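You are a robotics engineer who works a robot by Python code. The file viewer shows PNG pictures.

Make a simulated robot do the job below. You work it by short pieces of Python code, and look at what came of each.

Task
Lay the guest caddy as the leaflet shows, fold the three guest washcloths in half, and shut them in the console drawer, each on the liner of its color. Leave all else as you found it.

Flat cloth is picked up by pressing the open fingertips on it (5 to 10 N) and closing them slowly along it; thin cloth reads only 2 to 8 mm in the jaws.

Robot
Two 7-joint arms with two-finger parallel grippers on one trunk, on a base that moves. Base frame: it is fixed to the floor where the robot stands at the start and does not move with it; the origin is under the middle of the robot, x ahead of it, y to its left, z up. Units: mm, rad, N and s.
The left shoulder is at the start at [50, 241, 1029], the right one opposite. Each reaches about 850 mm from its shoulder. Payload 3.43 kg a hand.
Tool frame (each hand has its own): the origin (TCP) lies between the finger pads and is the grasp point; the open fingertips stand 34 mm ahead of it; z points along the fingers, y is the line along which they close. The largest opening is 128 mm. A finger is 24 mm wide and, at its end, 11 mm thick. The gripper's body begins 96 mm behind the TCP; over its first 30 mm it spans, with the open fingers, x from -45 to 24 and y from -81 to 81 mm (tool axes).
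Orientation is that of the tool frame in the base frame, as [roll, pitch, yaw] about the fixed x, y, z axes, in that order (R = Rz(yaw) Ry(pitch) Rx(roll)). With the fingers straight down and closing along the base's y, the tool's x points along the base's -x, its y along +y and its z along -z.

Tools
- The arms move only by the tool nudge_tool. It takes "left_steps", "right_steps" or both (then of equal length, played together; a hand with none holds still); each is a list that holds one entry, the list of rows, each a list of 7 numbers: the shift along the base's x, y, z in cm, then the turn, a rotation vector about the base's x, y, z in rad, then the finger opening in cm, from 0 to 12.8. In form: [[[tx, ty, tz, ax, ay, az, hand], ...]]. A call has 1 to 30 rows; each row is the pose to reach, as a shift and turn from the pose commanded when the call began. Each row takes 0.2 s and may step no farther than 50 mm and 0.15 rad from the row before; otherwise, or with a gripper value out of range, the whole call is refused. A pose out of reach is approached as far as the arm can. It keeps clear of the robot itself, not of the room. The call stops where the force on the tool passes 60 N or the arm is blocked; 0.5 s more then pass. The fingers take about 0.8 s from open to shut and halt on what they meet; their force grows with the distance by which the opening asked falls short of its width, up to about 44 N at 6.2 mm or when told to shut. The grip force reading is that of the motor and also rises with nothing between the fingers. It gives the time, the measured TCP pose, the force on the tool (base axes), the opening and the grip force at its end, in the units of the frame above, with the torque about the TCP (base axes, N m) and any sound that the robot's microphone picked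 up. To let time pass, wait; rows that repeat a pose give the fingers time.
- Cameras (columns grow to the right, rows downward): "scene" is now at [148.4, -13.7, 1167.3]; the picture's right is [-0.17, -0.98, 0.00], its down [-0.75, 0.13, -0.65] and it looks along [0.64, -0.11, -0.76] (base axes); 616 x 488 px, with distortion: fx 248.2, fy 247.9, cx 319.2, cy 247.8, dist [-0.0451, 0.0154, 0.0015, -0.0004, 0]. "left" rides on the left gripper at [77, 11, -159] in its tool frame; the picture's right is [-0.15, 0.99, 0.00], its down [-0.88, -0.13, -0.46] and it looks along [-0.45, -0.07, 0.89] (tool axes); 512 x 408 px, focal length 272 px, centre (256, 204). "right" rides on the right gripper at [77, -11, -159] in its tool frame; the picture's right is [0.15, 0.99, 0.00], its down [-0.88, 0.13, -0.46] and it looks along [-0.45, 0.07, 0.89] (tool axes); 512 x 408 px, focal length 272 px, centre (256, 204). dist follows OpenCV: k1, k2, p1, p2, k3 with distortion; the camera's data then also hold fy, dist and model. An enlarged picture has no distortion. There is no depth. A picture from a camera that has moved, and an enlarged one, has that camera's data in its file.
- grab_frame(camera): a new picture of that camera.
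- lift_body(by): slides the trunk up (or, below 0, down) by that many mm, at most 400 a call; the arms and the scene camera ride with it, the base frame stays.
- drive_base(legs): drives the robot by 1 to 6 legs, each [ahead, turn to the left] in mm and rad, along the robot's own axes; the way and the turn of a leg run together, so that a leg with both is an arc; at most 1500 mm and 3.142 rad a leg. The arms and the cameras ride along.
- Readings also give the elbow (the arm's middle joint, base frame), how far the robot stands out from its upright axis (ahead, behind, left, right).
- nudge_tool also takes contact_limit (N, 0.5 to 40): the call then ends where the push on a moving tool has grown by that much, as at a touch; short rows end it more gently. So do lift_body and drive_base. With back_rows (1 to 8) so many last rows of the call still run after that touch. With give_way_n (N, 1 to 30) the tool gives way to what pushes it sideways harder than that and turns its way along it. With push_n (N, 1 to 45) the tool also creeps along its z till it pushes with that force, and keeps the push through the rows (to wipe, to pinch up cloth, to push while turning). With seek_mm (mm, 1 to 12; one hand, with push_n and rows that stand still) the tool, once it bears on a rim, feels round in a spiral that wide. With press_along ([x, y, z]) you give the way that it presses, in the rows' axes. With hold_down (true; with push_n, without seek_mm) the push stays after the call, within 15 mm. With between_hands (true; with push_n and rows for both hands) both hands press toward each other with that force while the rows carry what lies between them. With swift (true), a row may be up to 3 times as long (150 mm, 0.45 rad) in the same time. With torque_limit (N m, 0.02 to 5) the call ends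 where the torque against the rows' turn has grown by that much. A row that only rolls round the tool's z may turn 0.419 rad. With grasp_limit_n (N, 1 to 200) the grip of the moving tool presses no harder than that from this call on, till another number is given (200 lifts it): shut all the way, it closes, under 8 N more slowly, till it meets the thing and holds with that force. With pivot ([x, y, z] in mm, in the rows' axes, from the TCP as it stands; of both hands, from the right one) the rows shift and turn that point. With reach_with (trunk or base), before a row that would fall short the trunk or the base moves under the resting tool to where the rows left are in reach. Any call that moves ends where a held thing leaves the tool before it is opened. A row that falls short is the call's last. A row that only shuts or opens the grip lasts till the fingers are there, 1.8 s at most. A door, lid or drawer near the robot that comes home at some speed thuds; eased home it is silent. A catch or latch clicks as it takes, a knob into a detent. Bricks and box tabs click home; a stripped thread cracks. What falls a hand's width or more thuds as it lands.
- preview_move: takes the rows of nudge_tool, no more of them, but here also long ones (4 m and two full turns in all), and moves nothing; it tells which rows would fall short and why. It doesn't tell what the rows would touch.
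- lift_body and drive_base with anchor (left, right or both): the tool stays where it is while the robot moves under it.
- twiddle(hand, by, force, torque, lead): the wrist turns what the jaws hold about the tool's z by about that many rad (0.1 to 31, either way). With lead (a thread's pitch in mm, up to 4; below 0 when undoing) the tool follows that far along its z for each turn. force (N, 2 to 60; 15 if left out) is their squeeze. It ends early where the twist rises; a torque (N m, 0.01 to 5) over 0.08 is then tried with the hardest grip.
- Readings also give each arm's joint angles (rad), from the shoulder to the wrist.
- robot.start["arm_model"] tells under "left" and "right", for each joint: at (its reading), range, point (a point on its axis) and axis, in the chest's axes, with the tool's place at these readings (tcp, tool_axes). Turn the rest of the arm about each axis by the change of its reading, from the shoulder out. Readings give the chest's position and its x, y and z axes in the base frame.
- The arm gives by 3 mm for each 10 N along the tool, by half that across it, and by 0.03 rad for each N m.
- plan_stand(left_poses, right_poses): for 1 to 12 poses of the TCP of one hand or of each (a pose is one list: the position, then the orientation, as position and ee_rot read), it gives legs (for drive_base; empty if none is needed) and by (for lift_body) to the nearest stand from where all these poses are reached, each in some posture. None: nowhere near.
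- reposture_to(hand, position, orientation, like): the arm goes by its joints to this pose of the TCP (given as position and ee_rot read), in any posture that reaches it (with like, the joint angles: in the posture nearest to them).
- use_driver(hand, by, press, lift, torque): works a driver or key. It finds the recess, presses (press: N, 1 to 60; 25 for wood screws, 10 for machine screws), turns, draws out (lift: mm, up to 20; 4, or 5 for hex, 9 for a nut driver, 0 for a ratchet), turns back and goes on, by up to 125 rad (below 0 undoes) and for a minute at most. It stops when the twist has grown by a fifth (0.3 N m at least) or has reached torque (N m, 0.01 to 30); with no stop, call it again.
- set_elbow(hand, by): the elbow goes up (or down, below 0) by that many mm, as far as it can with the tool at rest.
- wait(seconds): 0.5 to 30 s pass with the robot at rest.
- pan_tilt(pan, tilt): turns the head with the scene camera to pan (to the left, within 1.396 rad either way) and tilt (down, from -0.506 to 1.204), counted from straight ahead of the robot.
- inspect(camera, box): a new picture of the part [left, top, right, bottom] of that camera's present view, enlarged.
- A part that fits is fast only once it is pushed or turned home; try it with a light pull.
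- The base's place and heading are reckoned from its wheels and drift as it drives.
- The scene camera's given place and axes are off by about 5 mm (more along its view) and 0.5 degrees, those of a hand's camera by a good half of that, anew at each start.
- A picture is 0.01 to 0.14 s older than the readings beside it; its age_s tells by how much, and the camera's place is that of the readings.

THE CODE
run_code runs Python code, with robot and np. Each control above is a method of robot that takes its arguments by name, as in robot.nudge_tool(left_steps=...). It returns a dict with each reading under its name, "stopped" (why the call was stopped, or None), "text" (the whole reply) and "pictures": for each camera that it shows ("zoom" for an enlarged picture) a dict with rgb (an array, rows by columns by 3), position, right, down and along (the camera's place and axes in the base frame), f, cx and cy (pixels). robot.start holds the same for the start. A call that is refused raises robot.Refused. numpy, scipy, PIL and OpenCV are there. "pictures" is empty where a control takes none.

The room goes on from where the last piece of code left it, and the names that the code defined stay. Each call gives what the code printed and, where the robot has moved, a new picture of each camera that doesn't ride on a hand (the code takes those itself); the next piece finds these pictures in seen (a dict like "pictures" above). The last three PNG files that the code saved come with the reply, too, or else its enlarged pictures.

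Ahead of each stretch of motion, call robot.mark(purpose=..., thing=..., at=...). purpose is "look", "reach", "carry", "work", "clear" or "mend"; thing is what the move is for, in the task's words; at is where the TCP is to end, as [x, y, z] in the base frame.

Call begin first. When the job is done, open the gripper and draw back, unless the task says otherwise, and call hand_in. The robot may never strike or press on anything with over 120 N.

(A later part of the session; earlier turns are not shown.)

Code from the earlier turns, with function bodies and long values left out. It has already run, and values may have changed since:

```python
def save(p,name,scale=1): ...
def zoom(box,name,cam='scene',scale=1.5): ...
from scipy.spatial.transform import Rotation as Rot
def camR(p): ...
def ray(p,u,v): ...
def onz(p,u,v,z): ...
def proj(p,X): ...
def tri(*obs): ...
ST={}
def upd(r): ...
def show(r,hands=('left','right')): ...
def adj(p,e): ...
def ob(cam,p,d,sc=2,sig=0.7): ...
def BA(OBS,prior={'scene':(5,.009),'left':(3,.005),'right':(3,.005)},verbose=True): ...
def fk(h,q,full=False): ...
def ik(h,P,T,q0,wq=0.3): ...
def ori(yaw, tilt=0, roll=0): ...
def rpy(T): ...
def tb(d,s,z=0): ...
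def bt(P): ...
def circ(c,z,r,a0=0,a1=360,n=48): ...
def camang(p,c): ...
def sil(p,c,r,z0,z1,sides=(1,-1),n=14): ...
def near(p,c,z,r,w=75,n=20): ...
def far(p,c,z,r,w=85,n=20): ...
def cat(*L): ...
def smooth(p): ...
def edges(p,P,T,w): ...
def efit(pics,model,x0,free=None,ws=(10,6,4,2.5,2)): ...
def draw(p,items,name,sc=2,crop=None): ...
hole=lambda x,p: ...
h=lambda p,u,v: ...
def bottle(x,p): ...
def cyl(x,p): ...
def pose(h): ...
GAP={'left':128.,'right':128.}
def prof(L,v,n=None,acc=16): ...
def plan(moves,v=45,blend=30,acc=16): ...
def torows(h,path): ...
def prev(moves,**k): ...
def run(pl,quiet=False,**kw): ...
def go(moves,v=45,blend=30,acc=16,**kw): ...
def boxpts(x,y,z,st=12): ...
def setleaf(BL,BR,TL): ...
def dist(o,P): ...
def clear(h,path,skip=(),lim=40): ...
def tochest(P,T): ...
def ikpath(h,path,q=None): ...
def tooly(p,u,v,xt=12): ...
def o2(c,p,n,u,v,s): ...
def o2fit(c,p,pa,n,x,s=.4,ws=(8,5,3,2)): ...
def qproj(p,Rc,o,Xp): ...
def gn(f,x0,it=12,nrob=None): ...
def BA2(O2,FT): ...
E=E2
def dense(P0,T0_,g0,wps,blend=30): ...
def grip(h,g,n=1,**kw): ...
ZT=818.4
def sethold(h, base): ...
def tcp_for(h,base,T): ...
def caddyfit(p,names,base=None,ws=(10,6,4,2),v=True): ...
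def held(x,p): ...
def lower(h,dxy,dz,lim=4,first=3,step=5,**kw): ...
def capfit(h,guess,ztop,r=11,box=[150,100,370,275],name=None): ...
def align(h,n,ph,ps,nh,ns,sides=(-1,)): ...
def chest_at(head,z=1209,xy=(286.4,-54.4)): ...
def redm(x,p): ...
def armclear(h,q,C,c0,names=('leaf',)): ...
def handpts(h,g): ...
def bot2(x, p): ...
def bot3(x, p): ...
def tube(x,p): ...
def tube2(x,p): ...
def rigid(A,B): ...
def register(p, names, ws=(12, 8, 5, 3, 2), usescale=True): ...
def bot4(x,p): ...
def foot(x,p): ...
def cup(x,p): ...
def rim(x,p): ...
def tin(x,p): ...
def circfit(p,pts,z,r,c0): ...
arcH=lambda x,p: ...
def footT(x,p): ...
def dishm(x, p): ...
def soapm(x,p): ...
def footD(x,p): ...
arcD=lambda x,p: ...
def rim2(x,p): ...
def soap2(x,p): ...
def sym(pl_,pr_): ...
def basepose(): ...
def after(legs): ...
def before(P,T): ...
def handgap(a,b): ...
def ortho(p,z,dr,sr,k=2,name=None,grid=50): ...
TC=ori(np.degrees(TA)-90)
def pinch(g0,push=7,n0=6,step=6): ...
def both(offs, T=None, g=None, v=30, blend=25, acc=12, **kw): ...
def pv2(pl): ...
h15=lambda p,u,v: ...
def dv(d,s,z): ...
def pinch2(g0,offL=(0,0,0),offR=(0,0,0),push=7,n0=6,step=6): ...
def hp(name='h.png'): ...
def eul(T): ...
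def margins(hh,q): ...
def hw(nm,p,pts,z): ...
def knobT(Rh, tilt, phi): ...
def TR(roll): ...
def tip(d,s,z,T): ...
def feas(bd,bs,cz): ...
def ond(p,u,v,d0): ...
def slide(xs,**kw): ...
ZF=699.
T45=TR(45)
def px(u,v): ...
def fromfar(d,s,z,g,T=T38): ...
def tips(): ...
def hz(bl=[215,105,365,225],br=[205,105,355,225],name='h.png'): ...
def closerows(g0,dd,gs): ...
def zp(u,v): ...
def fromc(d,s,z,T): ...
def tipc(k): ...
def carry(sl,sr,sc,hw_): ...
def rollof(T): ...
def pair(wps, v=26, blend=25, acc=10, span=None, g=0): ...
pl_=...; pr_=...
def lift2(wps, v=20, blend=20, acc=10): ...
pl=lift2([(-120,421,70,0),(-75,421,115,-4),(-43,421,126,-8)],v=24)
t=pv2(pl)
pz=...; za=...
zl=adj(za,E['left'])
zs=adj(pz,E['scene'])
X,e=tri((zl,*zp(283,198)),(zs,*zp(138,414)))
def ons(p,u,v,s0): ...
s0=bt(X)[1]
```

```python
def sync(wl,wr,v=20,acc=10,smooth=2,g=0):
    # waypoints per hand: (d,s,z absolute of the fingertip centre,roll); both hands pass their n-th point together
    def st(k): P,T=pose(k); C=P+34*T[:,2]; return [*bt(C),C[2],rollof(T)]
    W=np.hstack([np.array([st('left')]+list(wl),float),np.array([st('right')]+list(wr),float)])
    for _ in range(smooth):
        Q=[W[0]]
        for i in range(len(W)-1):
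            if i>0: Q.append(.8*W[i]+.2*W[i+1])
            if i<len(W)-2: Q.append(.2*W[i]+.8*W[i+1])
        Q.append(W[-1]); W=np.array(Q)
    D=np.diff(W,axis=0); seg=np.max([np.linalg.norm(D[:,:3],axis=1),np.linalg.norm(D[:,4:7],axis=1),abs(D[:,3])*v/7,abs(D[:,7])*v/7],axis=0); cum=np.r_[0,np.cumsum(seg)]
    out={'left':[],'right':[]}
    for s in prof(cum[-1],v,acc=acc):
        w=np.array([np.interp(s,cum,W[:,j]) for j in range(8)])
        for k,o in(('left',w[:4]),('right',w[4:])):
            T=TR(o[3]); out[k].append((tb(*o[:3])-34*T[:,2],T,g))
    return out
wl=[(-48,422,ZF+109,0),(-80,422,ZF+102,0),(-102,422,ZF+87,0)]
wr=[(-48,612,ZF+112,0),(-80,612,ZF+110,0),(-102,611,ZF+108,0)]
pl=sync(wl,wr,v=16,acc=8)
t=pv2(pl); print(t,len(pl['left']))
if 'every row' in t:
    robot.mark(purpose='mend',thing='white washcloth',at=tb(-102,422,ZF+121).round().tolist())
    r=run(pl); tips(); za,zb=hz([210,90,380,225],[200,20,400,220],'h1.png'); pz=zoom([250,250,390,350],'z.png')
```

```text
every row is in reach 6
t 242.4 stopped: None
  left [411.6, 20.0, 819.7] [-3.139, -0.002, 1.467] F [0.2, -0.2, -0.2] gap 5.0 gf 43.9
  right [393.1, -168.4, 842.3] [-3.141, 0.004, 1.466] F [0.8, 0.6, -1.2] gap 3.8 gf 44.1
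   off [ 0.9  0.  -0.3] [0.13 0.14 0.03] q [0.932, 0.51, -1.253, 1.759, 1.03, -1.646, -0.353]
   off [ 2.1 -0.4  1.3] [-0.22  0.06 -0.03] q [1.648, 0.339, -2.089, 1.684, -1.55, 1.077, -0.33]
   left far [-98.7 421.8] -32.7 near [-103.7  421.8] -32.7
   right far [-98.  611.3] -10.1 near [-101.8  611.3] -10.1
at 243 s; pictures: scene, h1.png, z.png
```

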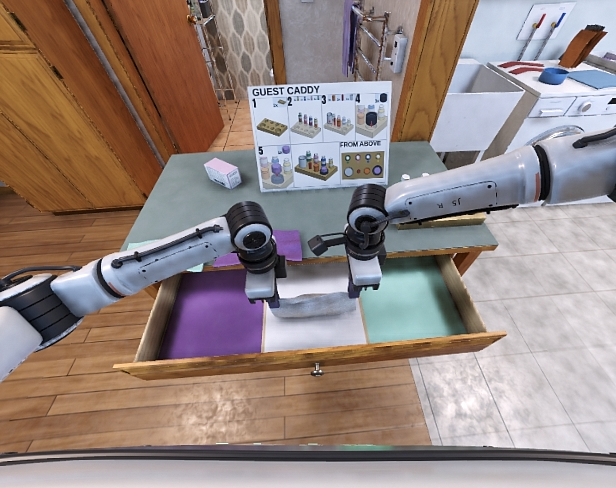

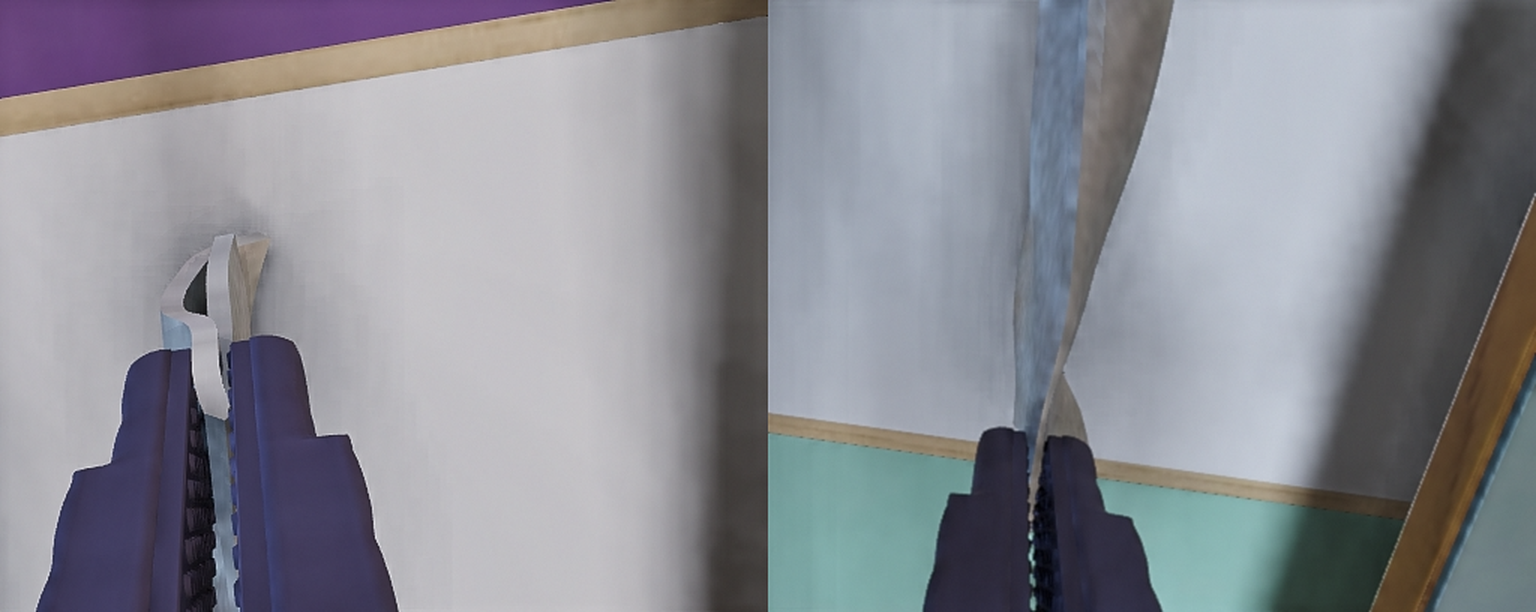

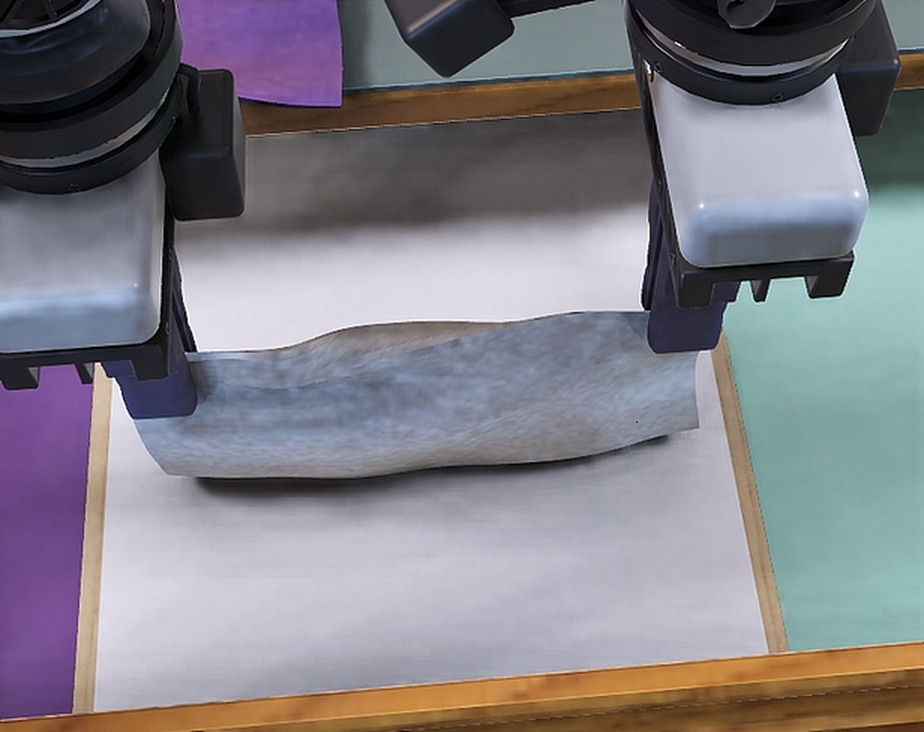

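```python
zl=adj(za,E['left'])
X=onz(zl,*zp(268,236),ZF+3); print('long corner',bt(X))
for s0 in(bt(X)[1]-3,bt(X)[1],bt(X)[1]+3): o=ons(zl,*zp(225,235),s0); print('short',o,o[2]-ZF)
za,zb=hz([235,125,295,175],[200,20,400,220],'h1.png')
```

```text
long corner [-89.  416.1]
short [-98.4 413.1 707.5] 8.5
short [-98.8 416.1 695.4] -3.6000000000000227
short [-99.2 419.1 683.3] -15.700000000000045
at 243 s; pictures: h1.png
```

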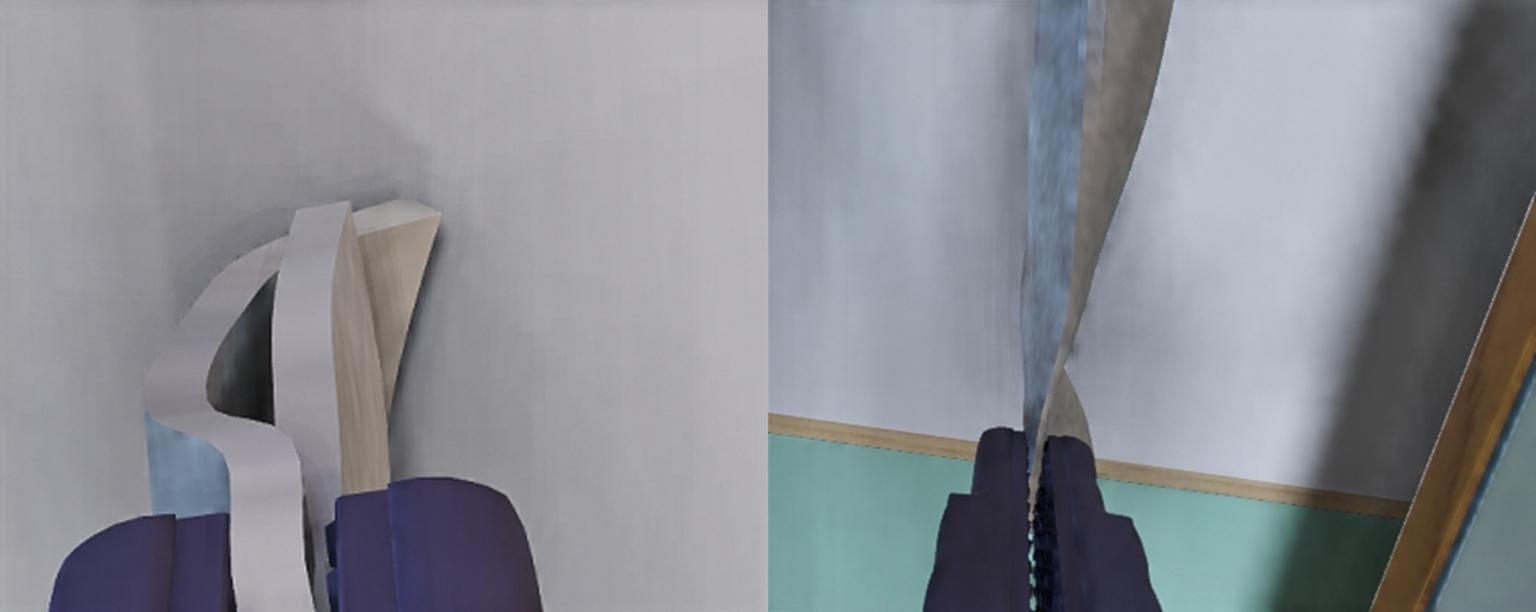

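```python
pl=sync([(-92,421,ZF+77,0),(-80,421,ZF+72,0)],[(-88,610,ZF+105,0),(-74,609,ZF+102,0)],v=12,acc=6)
r=run(pl); tips(); za,zb=hz([225,115,315,190],[200,20,400,220],'h1.png'); pz=zoom([250,250,390,350],'z.png')
```

```text
t 244.4 stopped: None
  left [433.5, 17.9, 805.2] [-3.139, -0.002, 1.467] F [0.3, -0.3, 0.4] gap 5.0 gf 44.2
  right [416.3, -170.0, 834.6] [-3.14, 0.004, 1.468] F [-0.3, 1.8, -0.6] gap 3.8 gf 44.5
   off [ 0.8 -0.8  0.2] [0.13 0.14 0.03] q [0.935, 0.483, -1.257, 1.653, 1.021, -1.604, -0.421]
   off [-2.8 -1.1 -0.4] [-0.22  0.11  0.09] q [1.613, 0.302, -2.072, 1.557, -1.518, 1.087, -0.419]
   left far [-76.7 421.6] -47.2 near [-81.7 421.6] -47.2
   right far [-74.8 610.5] -17.8 near [-78.6 610.5] -17.8
at 245 s; pictures: scene, h1.png, z.png
```

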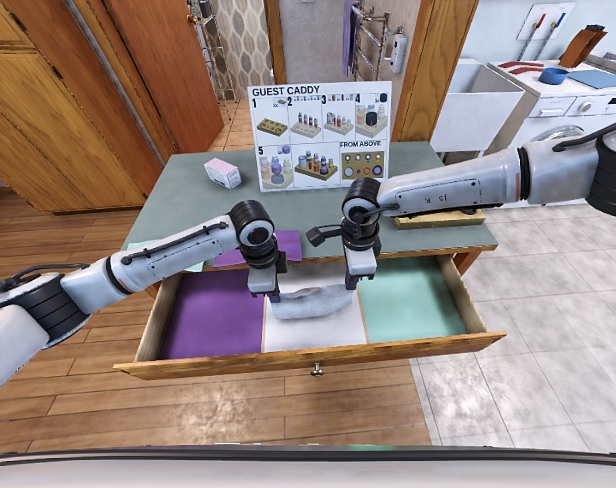

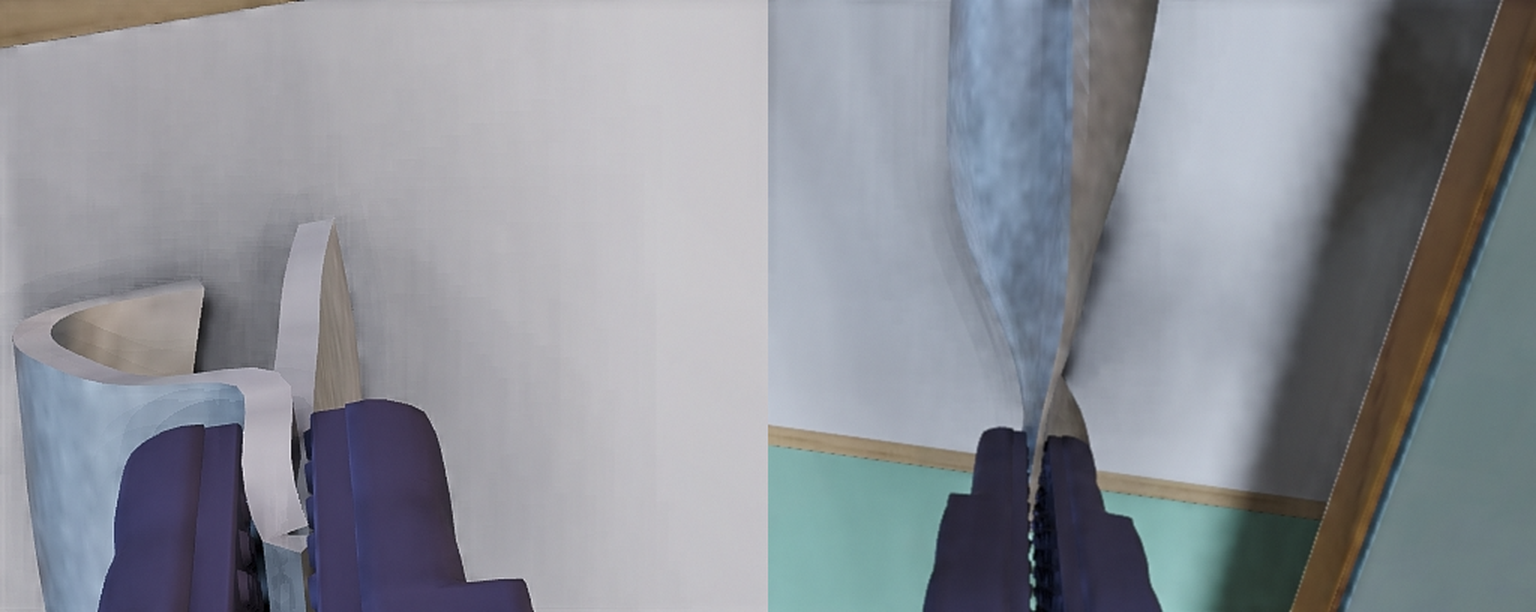

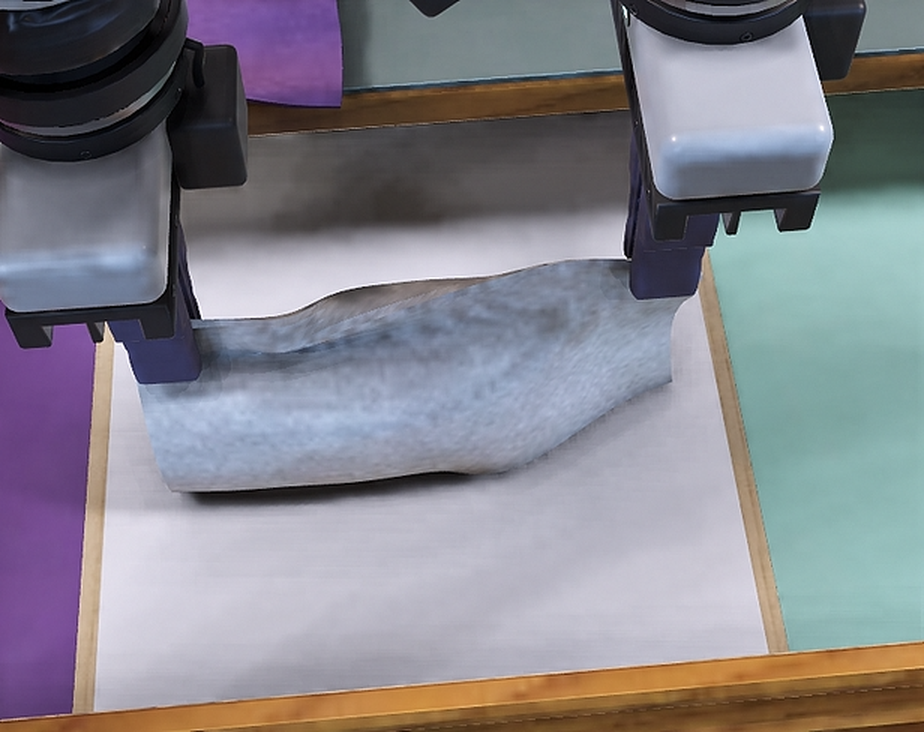

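```python
wl=[(-80,421,ZF+73,0),(-86,421,ZF+71,0),(-102,421,ZF+64,0),(-126,421,ZF+44,0),(-146,421,ZF+21,0)]
wr=[(-68,608,ZF+110,0),(-76,609,ZF+100,0),(-102,610,ZF+89,0),(-134,611,ZF+58,0),(-159,612,ZF+17,0)]
pl=sync(wl,wr,v=15,acc=7)
t=pv2(pl); print(t,len(pl['left']))
if 'every row' in t:
    robot.mark(purpose='carry',thing='white washcloth',at=tb(-146,421,ZF+55).round().tolist())
    r=run(pl); tips(); za,zb=hz([200,100,400,260],[200,60,420,235],'h1.png'); pz=zoom([250,270,390,370],'z.png')
```

```text
every row is in reach 11
t 247.4 stopped: None
  left [366.1, 26.1, 754.9] [3.138, 0.001, 1.466] F [0.2, -1.6, -0.2] gap 5.0 gf 43.3
  right [335.8, -163.4, 750.6] [3.14, -0.006, 1.469] F [-0.3, 0.6, 0.4] gap 3.8 gf 44.7
   off [-1.   0.6  0.9] [-0.08 -0.2  -0.03] q [0.799, 0.536, -1.351, 1.803, 0.888, -1.52, -0.283]
   off [ 1.6 -0.3  0.6] [ 0.33 -0.13  0.14] q [1.485, 0.307, -2.222, 1.738, -1.803, 0.916, -0.115]
   left far [-144.4  420.6] -97.5 near [-149.4  420.6] -97.5
   right far [-155.5  612. ] -101.8 near [-159.3  612. ] -101.8
at 247 s; pictures: scene, h1.png, z.png
```

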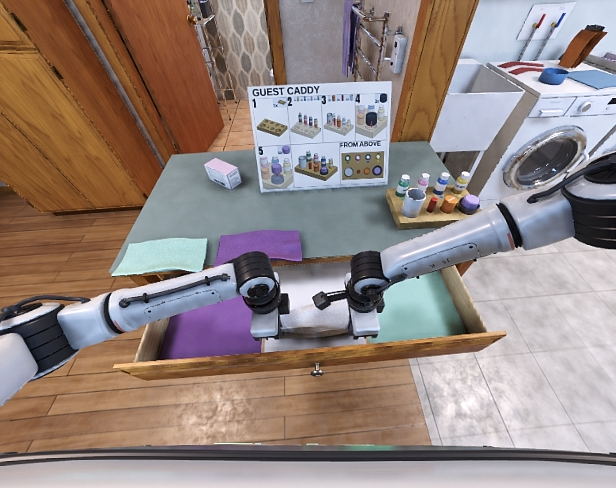

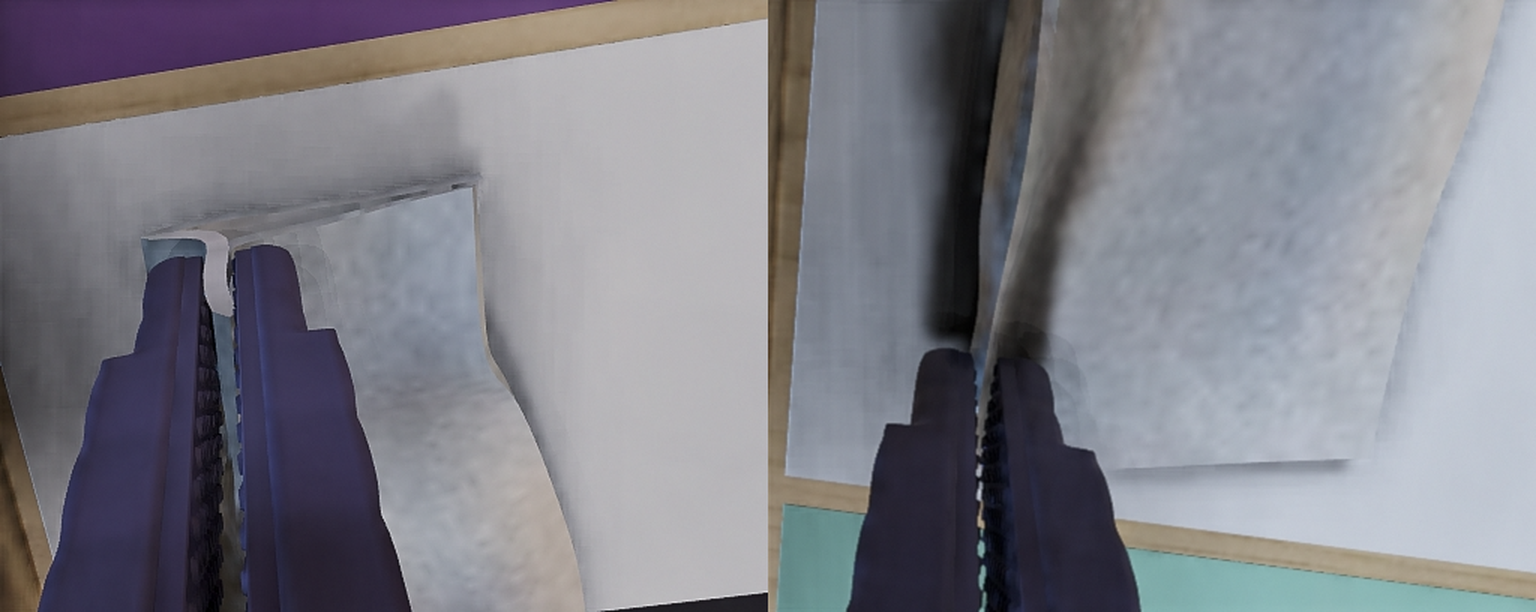

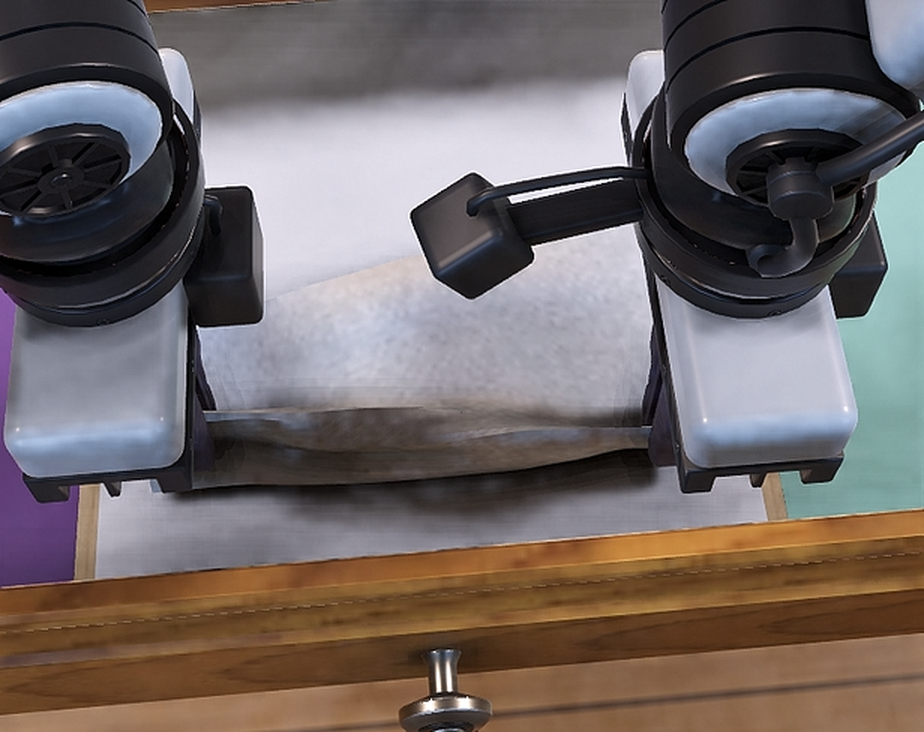

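```python
zl=adj(za,E['left']); zr=adj(zb,E['right'])
print('left corner',bt(onz(zl,*zp(476,183),ZF+6)),'bulge',bt(onz(zl,*zp(143,238),ZF+12)),'right corner',bt(onz(zr,*zp(1372-768,458),ZF+8)))
def rel(sh,gm): return [[[*(dv(sh*f,0,z)/10).round(4).tolist(),0,0,0,g/10] for f,z,g in((.3,2,14),(.7,4,22),(1,7,gm),(1,16,gm),(.8,36,gm),(.3,62,gm),(0,80,gm))]]
robot.mark(purpose='clear',thing='white washcloth',at=(pose('left')[0]+dv(0,0,80)).round().tolist())
r=upd(robot.nudge_tool(left_steps=rel(-10,30),right_steps=rel(0,28))); GAP['left']=30; GAP['right']=28; show(r); tips()
za,zb=hz([190,80,390,240],[190,20,420,205],'h1.png'); pz=zoom([250,270,390,370],'z.png')
```

```text
left corner [-94.6 408.9] bulge [-163.2  408.3] right corner [-61.6 612.3]
t 249.3 stopped: None
  left [366.4, 27.0, 835.8] [3.141, 0.002, 1.466] F [0.7, 1.1, 0.1] gap 29.8 gf 0.1
  right [336.6, -161.8, 828.8] [3.136, -0.009, 1.468] F [0.0, -0.6, 0.3] gap 27.5 gf 0.1
   left far [-131.9  419.7] -16.6 near [-161.7  419.7] -16.6
   right far [-142.9  610.2] -23.5 near [-170.4  610.2] -23.7
at 249 s; pictures: scene, h1.png, z.png
```

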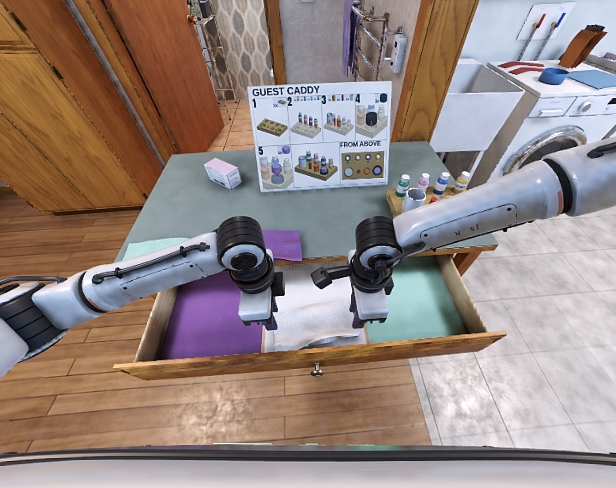

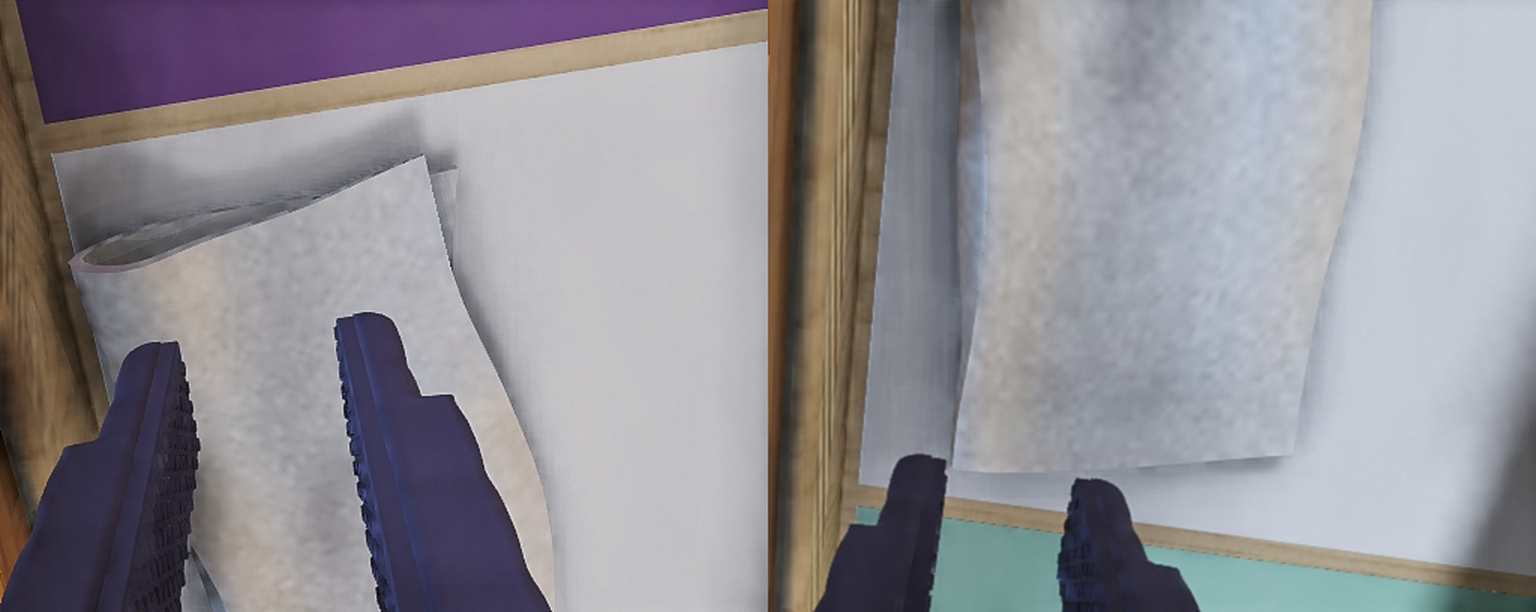

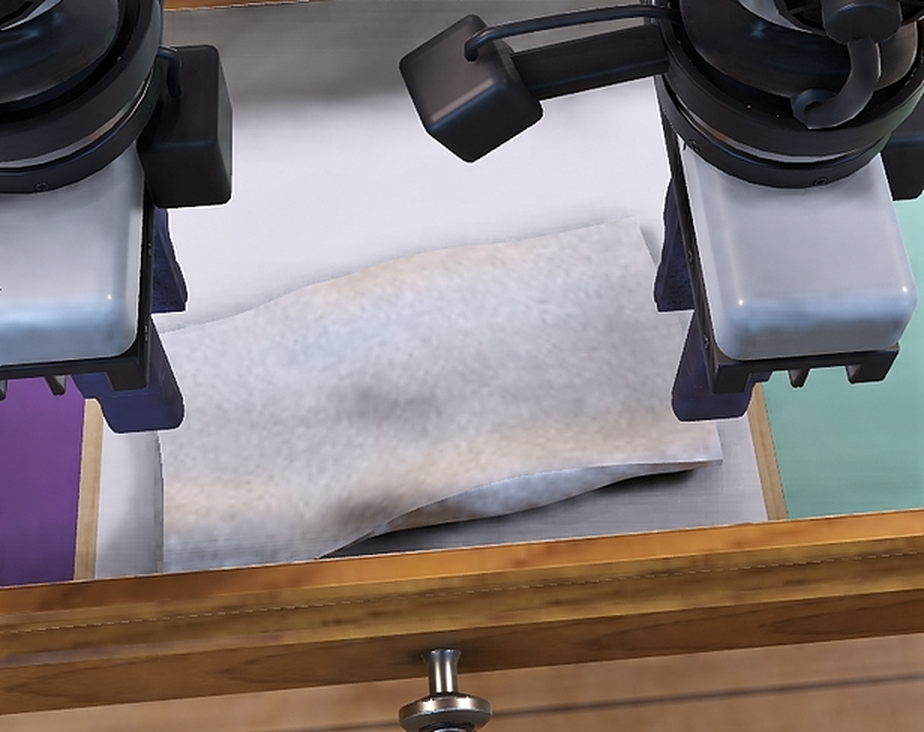

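```python
RO=45; cax=dv(np.cos(np.radians(RO)),0,np.sin(np.radians(RO)))
def cfar(d,s,z,g,ro=45): return (d-g/2*np.cos(np.radians(ro)),s,ZT+z-g/2*np.sin(np.radians(ro)),ro)
pl=sync([(-110,370,ZT+5,20),cfar(-30,286,32,56),cfar(7,283,27,56)],[(-115,565,ZT+2,20),cfar(-28,483,32,56),cfar(9,481,27,56)],v=32,acc=12,g=56)
ext={k:pl[k]+[(fromfar(d,s,ZT+9,g,T45),T45,g) for g in(56,30,5)] for k,d,s in(('left',9,283),('right',11,481))}
t=pv2(ext); hg=[handgap(a_,b_) for a_,b_ in zip(pl['left'],pl['right'])]; print(t,hg)
if 'every row' in t and min(hg)>22:
    robot.mark(purpose='reach',thing='purple washcloth',at=fromfar(9,283,ZT+9,5,T45).round().tolist())
    r=run(pl); tips(); za,zb=hz([180,70,400,245],[180,70,400,245],'h1.png')
```

```text
every row is in reach [36, 37, 39, 40, 40, 41, 42, 42, 43, 43]
t 251.8 stopped: None
  left [490.0, 151.4, 849.3] [2.354, 0.002, 1.463] F [0.2, -0.3, 0.0] gap 56.0 gf 0.0
  right [470.3, -46.3, 850.3] [2.362, 0.002, 1.461] F [-0.5, 0.9, -0.4] gap 55.9 gf 0.0
   off [ 0.  -0.  -0.3] [-0.13 -0.11 -0.2 ] q [0.752, 1.054, -1.374, 2.176, 0.143, -1.187, -0.105]
   off [-1.1 -0.6  0.7] [-0.08  0.34 -0.31] q [1.581, -0.101, -2.211, 1.679, -2.468, 1.229, 0.565]
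   left far [  7.  283.2] 26.8 near [-32.5 283.1] -12.9
   right far [  7.9 481.9] 27.4 near [-31.8 481.8] -11.9
at 252 s; pictures: scene, h1.png
```

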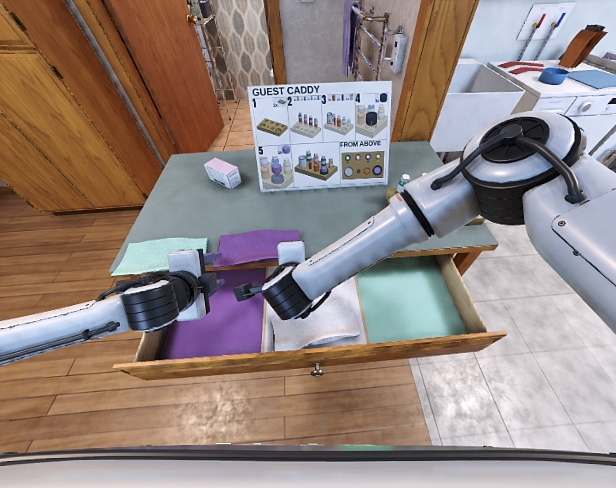

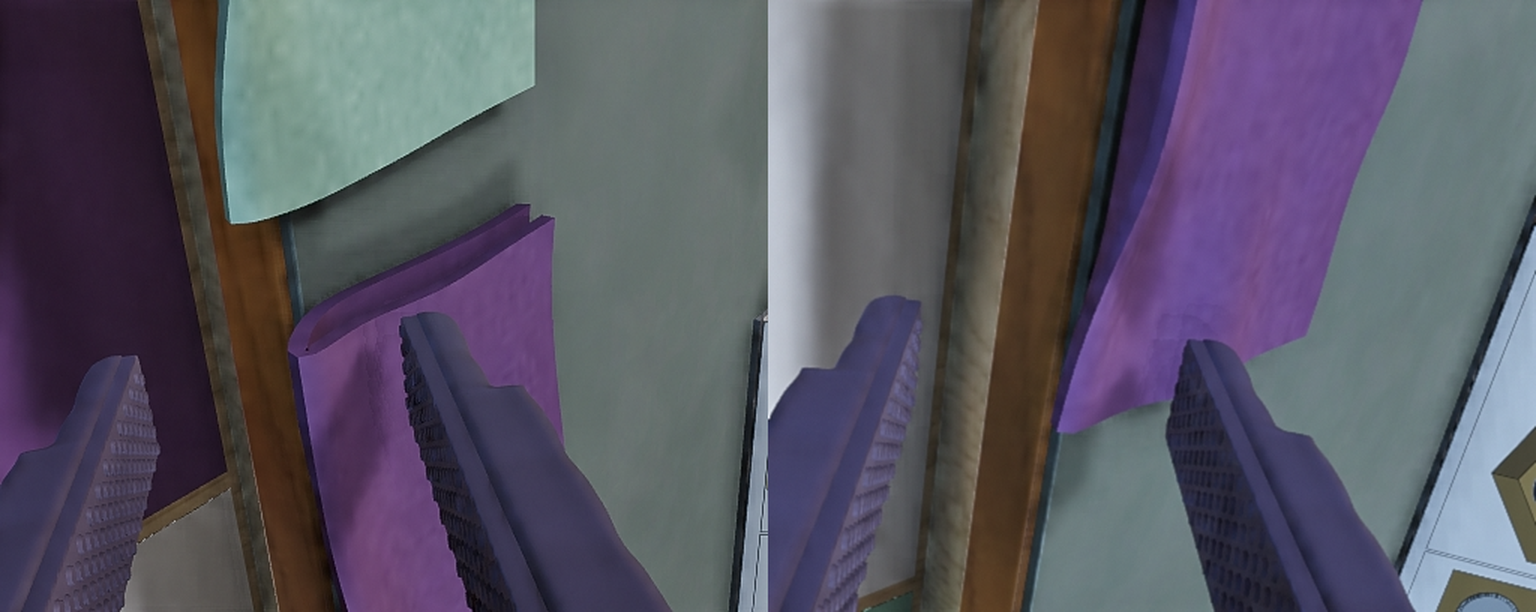

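```python
zl=adj(za,E['left']); zr=adj(zb,E['right'])
print('edge L',bt(onz(zl,*zp(285,222),ZT)),bt(onz(zl,*zp(296,312),ZT)))
print('edge R',bt(onz(zr,*zp(1057-768,440),ZT)),bt(onz(zr,*zp(1035-768,600),ZT)),bt(onz(zr,*zp(1125-768,5),ZT)))
for z in(8,12,16): print(z,'L apex',bt(onz(zl,*zp(292,353),ZT+z)),'R apex',bt(onz(zr,*zp(1059-768,431),ZT+z)),'mint R apex',bt(onz(zl,*zp(230,222),ZT+z)))
print('L corners',bt(onz(zl,*zp(529,205),ZT+4)),bt(onz(zl,*zp(554,217),ZT+10)),'R',bt(onz(zr,*zp(1307-768,335),ZT+10)))
```

```text
edge L [  3.9 252.8] [  3.4 273.4]
edge R [  6.8 505.6] [  9.1 554.7] [  4.6 409. ]
8 L apex [ -7.4 278.3] R apex [ -2.6 497.4] mint R apex [-18.9 246.3]
12 L apex [-11.2 276.2] R apex [ -7.4 494.6] mint R apex [-22.4 245.2]
16 L apex [-15.  274.2] R apex [-12.2 491.7] mint R apex [-25.9 244.1]
L corners [ 96.7 272.5] [ 99.8 276.5] R [100.2 488.7]
at 252 s; pictures: none, as the robot has not moved
```

```python
def take(dl,sl,dr,sr,z=9):
    out={}
    for k,d,s in(('left',dl,sl),('right',dr,sr)):
        seq=[(z+11,56,56),(z+3,56,56),(z,56,56),(z,46,46),(z,36,36),(z,26,26),(z,16,16),(z,6,0),(z,6,0)]
        out[k]=[(fromfar(d,s,ZT+zz,gg,T45),T45,g) for zz,gg,g in seq]
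    return out
pl=take(8.5,287,11,480)
r=run(pl,grasp_limit_n=200); tips(); za,zb=hz([180,70,400,245],[180,70,400,245],'h1.png')
```

```text
t 253.7 stopped: None
  left [508.8, 145.1, 850.4] [2.35, 0.001, 1.469] F [-0.6, 0.6, 4.4] gap 5.3 gf 43.6
  right [490.7, -45.3, 851.2] [2.343, -0.002, 1.47] F [-0.6, -0.8, 4.8] gap 4.9 gf 43.4
   off [ 0.1 -0.3  1.1] [-0.09 -0.35  0.14] q [0.775, 1.014, -1.356, 2.119, 0.175, -1.178, -0.134]
   off [-0.3  1.5  1.9] [ 0.04 -0.76  0.2 ] q [1.574, -0.099, -2.211, 1.614, -2.48, 1.182, 0.527]
   left far [  8.6 287.3] 10.0 near [  4.8 287.3] 6.2
   right far [ 10.4 478.4] 10.8 near [  7.  478.5] 7.3
at 254 s; pictures: scene, h1.png
```

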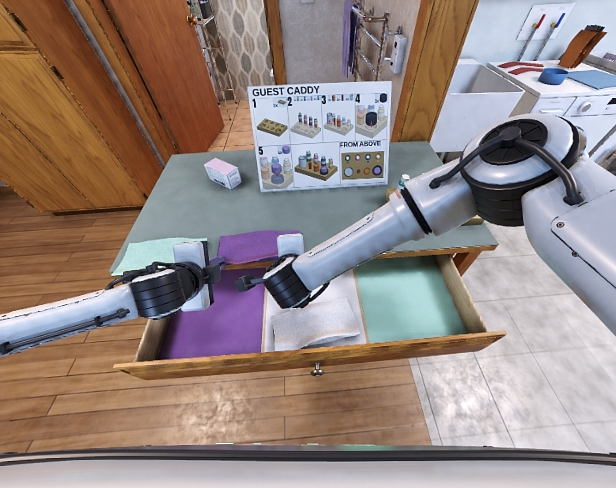

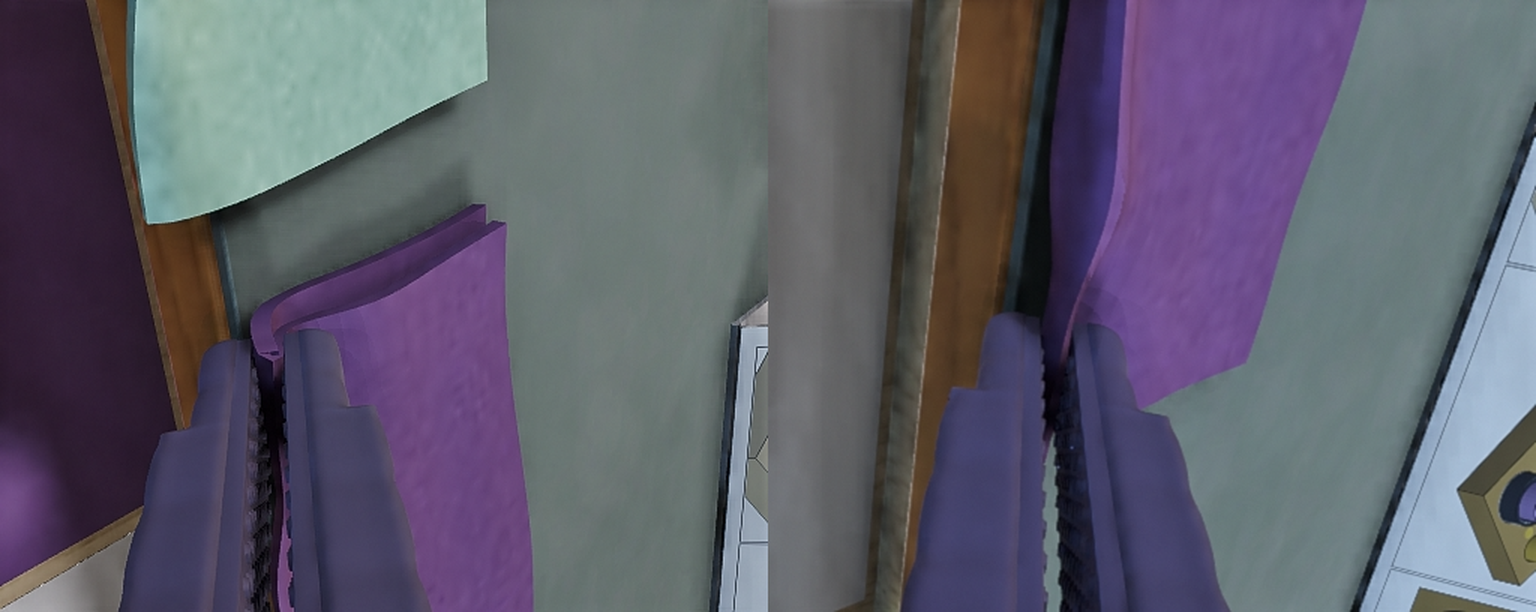

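```python
sl,sr=bt(tipc('left'))[1],bt(tipc('right'))[1]
pl=sync([(-16,sl,ZT+42,28),(-44,sl,ZT+92,0)],[(-16,sr,ZT+42,28),(-44,sr,ZT+92,0)],v=24,acc=10)
t=pv2(pl); print(t)
if 'every row' in t:
    robot.mark(purpose='carry',thing='purple washcloth',at=tb(-150,157,ZF+50).round().tolist())
    r=run(pl); tips()
    if not r['stopped'] and min(r['left_finger_gap'],r['right_finger_gap'])>2.5:
        r=upd(robot.drive_base(legs=[[0,0.29]])); show(r); print(ST['robot x, y, heading']); tips()
    pl_,pr_=hp()
```

```text
every row is in reach
t 256.7 stopped: None
  left [480.9, 146.9, 942.7] [-3.135, 0.0, 1.464] F [-0.7, 0.1, -0.7] gap 4.5 gf 44.2
  right [463.1, -43.8, 943.4] [-3.132, 0.001, 1.47] F [0.5, 1.3, 0.0] gap 4.8 gf 44.4
   off [-1.5 -1.  -1.7] [ 0.04  0.38 -0.14] q [1.215, 0.85, -1.187, 1.773, 1.368, -1.728, -0.632]
   off [ 0.6 -1.6 -1. ] [-0.    0.55  0.2 ] q [1.677, -0.042, -1.827, 1.192, -1.363, 1.379, -0.456]
   left far [-43.4 288.5] 90.3 near [-47.9 288.4] 90.3
   right far [-41.2 480. ] 91.0 near [-46. 480.] 91.0
t 258.3 stopped: None
  left [417.3, 282.9, 942.1] [-3.133, -0.002, 1.753] F [0.4, -0.6, -0.7] gap 4.5 gf 44.4
  right [451.4, 94.2, 942.4] [-3.13, 0.002, 1.759] F [0.5, 0.9, 0.0] gap 4.8 gf 43.8
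[-19.4, -13.5, 0.104]
   left far [-121.   159.2] 89.7 near [-125.3  160.5] 89.7
   right far [-67.3 343.4] 90.0 near [-71.9 344.8] 90.0
at 259 s; pictures: scene, h.png
```

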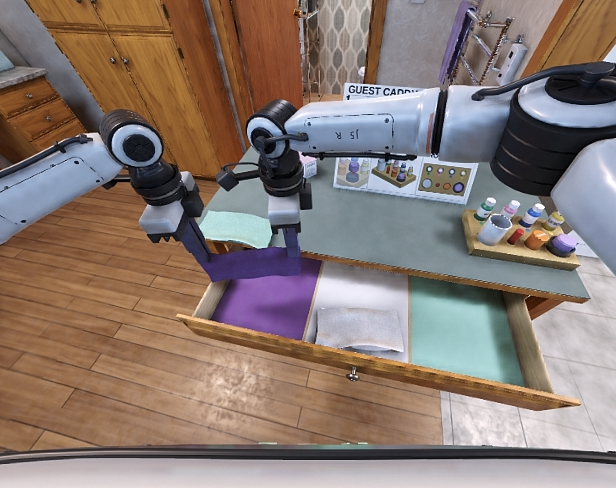

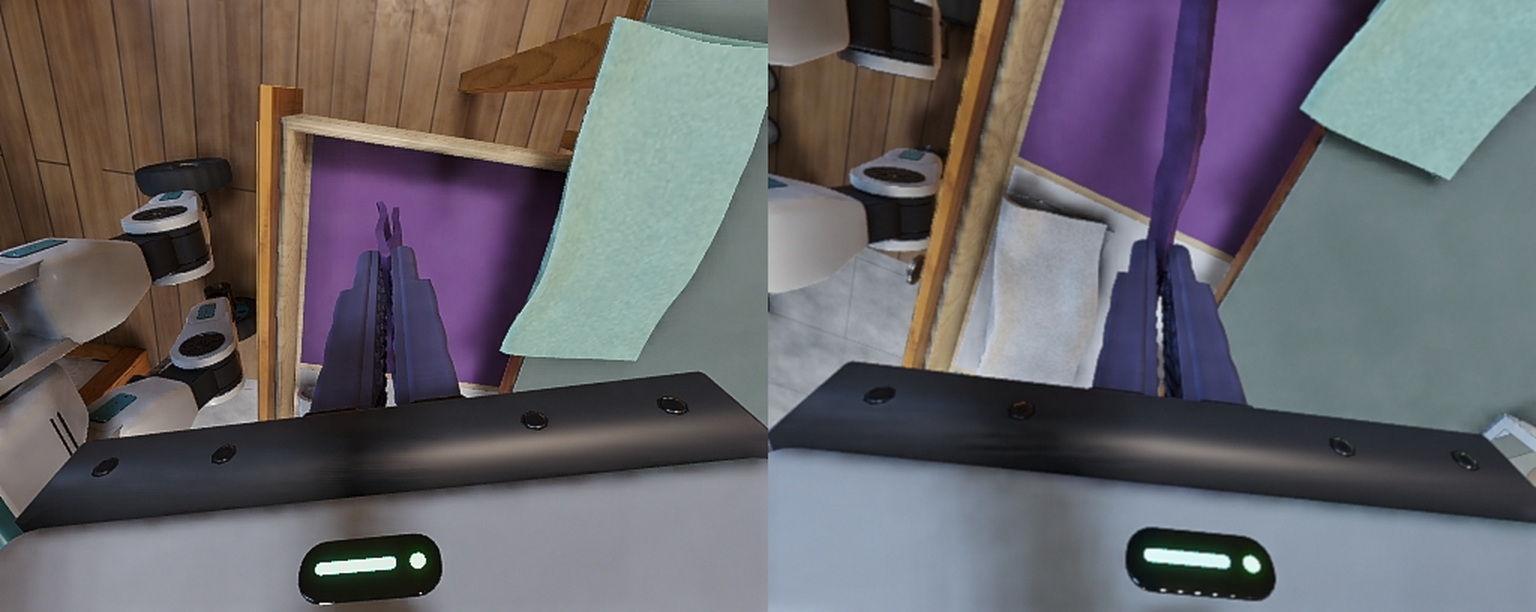

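```python
print('L: front foot',[bt(w) for w in hw('left',pl_,[(313,137),(301,362)],ZF)],'right edge',[bt(w) for w in hw('left',pl_,[(302,363),(500,387)],ZF)])
print('R: right edge',[bt(w) for w in hw('right',pr_,[(1019,158),(1232,256)],ZF)],'front foot',[bt(w) for w in hw('right',pr_,[(1062,2),(1019,156)],ZF)])
print('left wall top inner',[bt(w) for w in hw('left',pl_,[(305,125),(560,162)],ZF+55)])
print('mint apex',[bt(w) for w in hw('left',pl_,[(617,18),(570,170),(500,351)],ZT+10)],'edge',[bt(w) for w in hw('left',pl_,[(652,0),(516,388)],ZT)])
```

```text
L: front foot [array([-201.6,  123.3]), array([-201.1,  375.4])] right edge [array([-199.9,  376.6]), array([ 43.6, 376.8])]
R: right edge [array([-196.8,  377.9]), array([ 33.5, 376.6])] front foot [array([-199.6,  247.3]), array([-197.3,  376.2])]
left wall top inner [array([-199.4,  109.7]), array([  6.4, 108.5])]
mint apex [array([-18.3,  25.8]), array([-16.3, 106.5]), array([-23.8, 247.1])] edge [array([ 2.1, 13.1]), array([  4.1, 288.3])]
at 259 s; pictures: none, as the robot has not moved
```

```python
def syncT(wl,wr,v=20,acc=10,smooth=2,g=0):
    # as sync, with any yaw at the start eased out over the first leg
    pl=sync(wl,wr,v,acc,smooth,g)
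    for k,w in(('left',wl),('right',wr)):
        P0,T0_=pose(k); dR=Rot.from_matrix(T0_@TR(rollof(T0_)).T).as_rotvec(); C0=tipc(k); L0=np.linalg.norm(tb(*w[0][:3])-C0); new=[]; f=0
        for P,T,gg in pl[k]:
            C=P+34*T[:,2]; f=max(f,min(1,np.linalg.norm(C-C0)/(.85*L0))); T2=Rot.from_rotvec(dR*(1-f)).as_matrix()@T; new.append((C-34*T2[:,2],T2,gg))
        pl[k]=new
    return pl
pl=syncT([(-49,152,ZF+140,0),(-48,152,ZF+112,0)],[(-49,343.5,ZF+140,0),(-48,343.5,ZF+112,0)],v=24,acc=10)
ext={k:pl[k]+[(tb(d,s,ZF+z+34),TC,0) for d,z in((-80,88),(-115,60),(-160,15))] for k,s in(('left',152),('right',343.5))}
t=pv2(ext); hg=[handgap(a_,b_) for a_,b_ in zip(pl['left'],pl['right'])]; print(t,hg,[round(np.linalg.norm(a_[0]-b_[0])) for a_,b_ in zip(pl['left'],pl['right'])])
if 'every row' in t and min(hg)>22:
    r=run(pl); tips(); za,zb=hz([200,90,330,195],[200,20,400,220],'h1.png'); pz=zoom([190,235,340,350],'z.png')
```

```text
every row is in reach [36, 35, 34, 35, 36, 37, 37] [191, 190, 190, 190, 191, 192, 192]
t 260.9 stopped: None
  left [490.5, 284.0, 846.5] [3.139, 0.0, 1.473] F [0.4, 0.0, 0.1] gap 4.5 gf 43.7
  right [472.7, 93.9, 846.1] [-3.139, 0.001, 1.473] F [0.0, 0.4, 0.7] gap 4.8 gf 44.8
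   off [-2.   1.1  1.5] [-0.01 -0.15  0.37] q [1.14, 0.634, -1.274, 1.333, 1.229, -1.518, -1.117]
   off [0.1 1.5 1.1] [-0.04  0.15  0.37] q [1.496, -0.099, -1.927, 1.012, -1.445, 1.237, -0.265]
   left far [-47.8 151.1] -5.9 near [-52.3 151.1] -5.9
   right far [-45.7 342. ] -6.3 near [-50.5 342.1] -6.3
at 262 s; pictures: scene, h1.png, z.png
```

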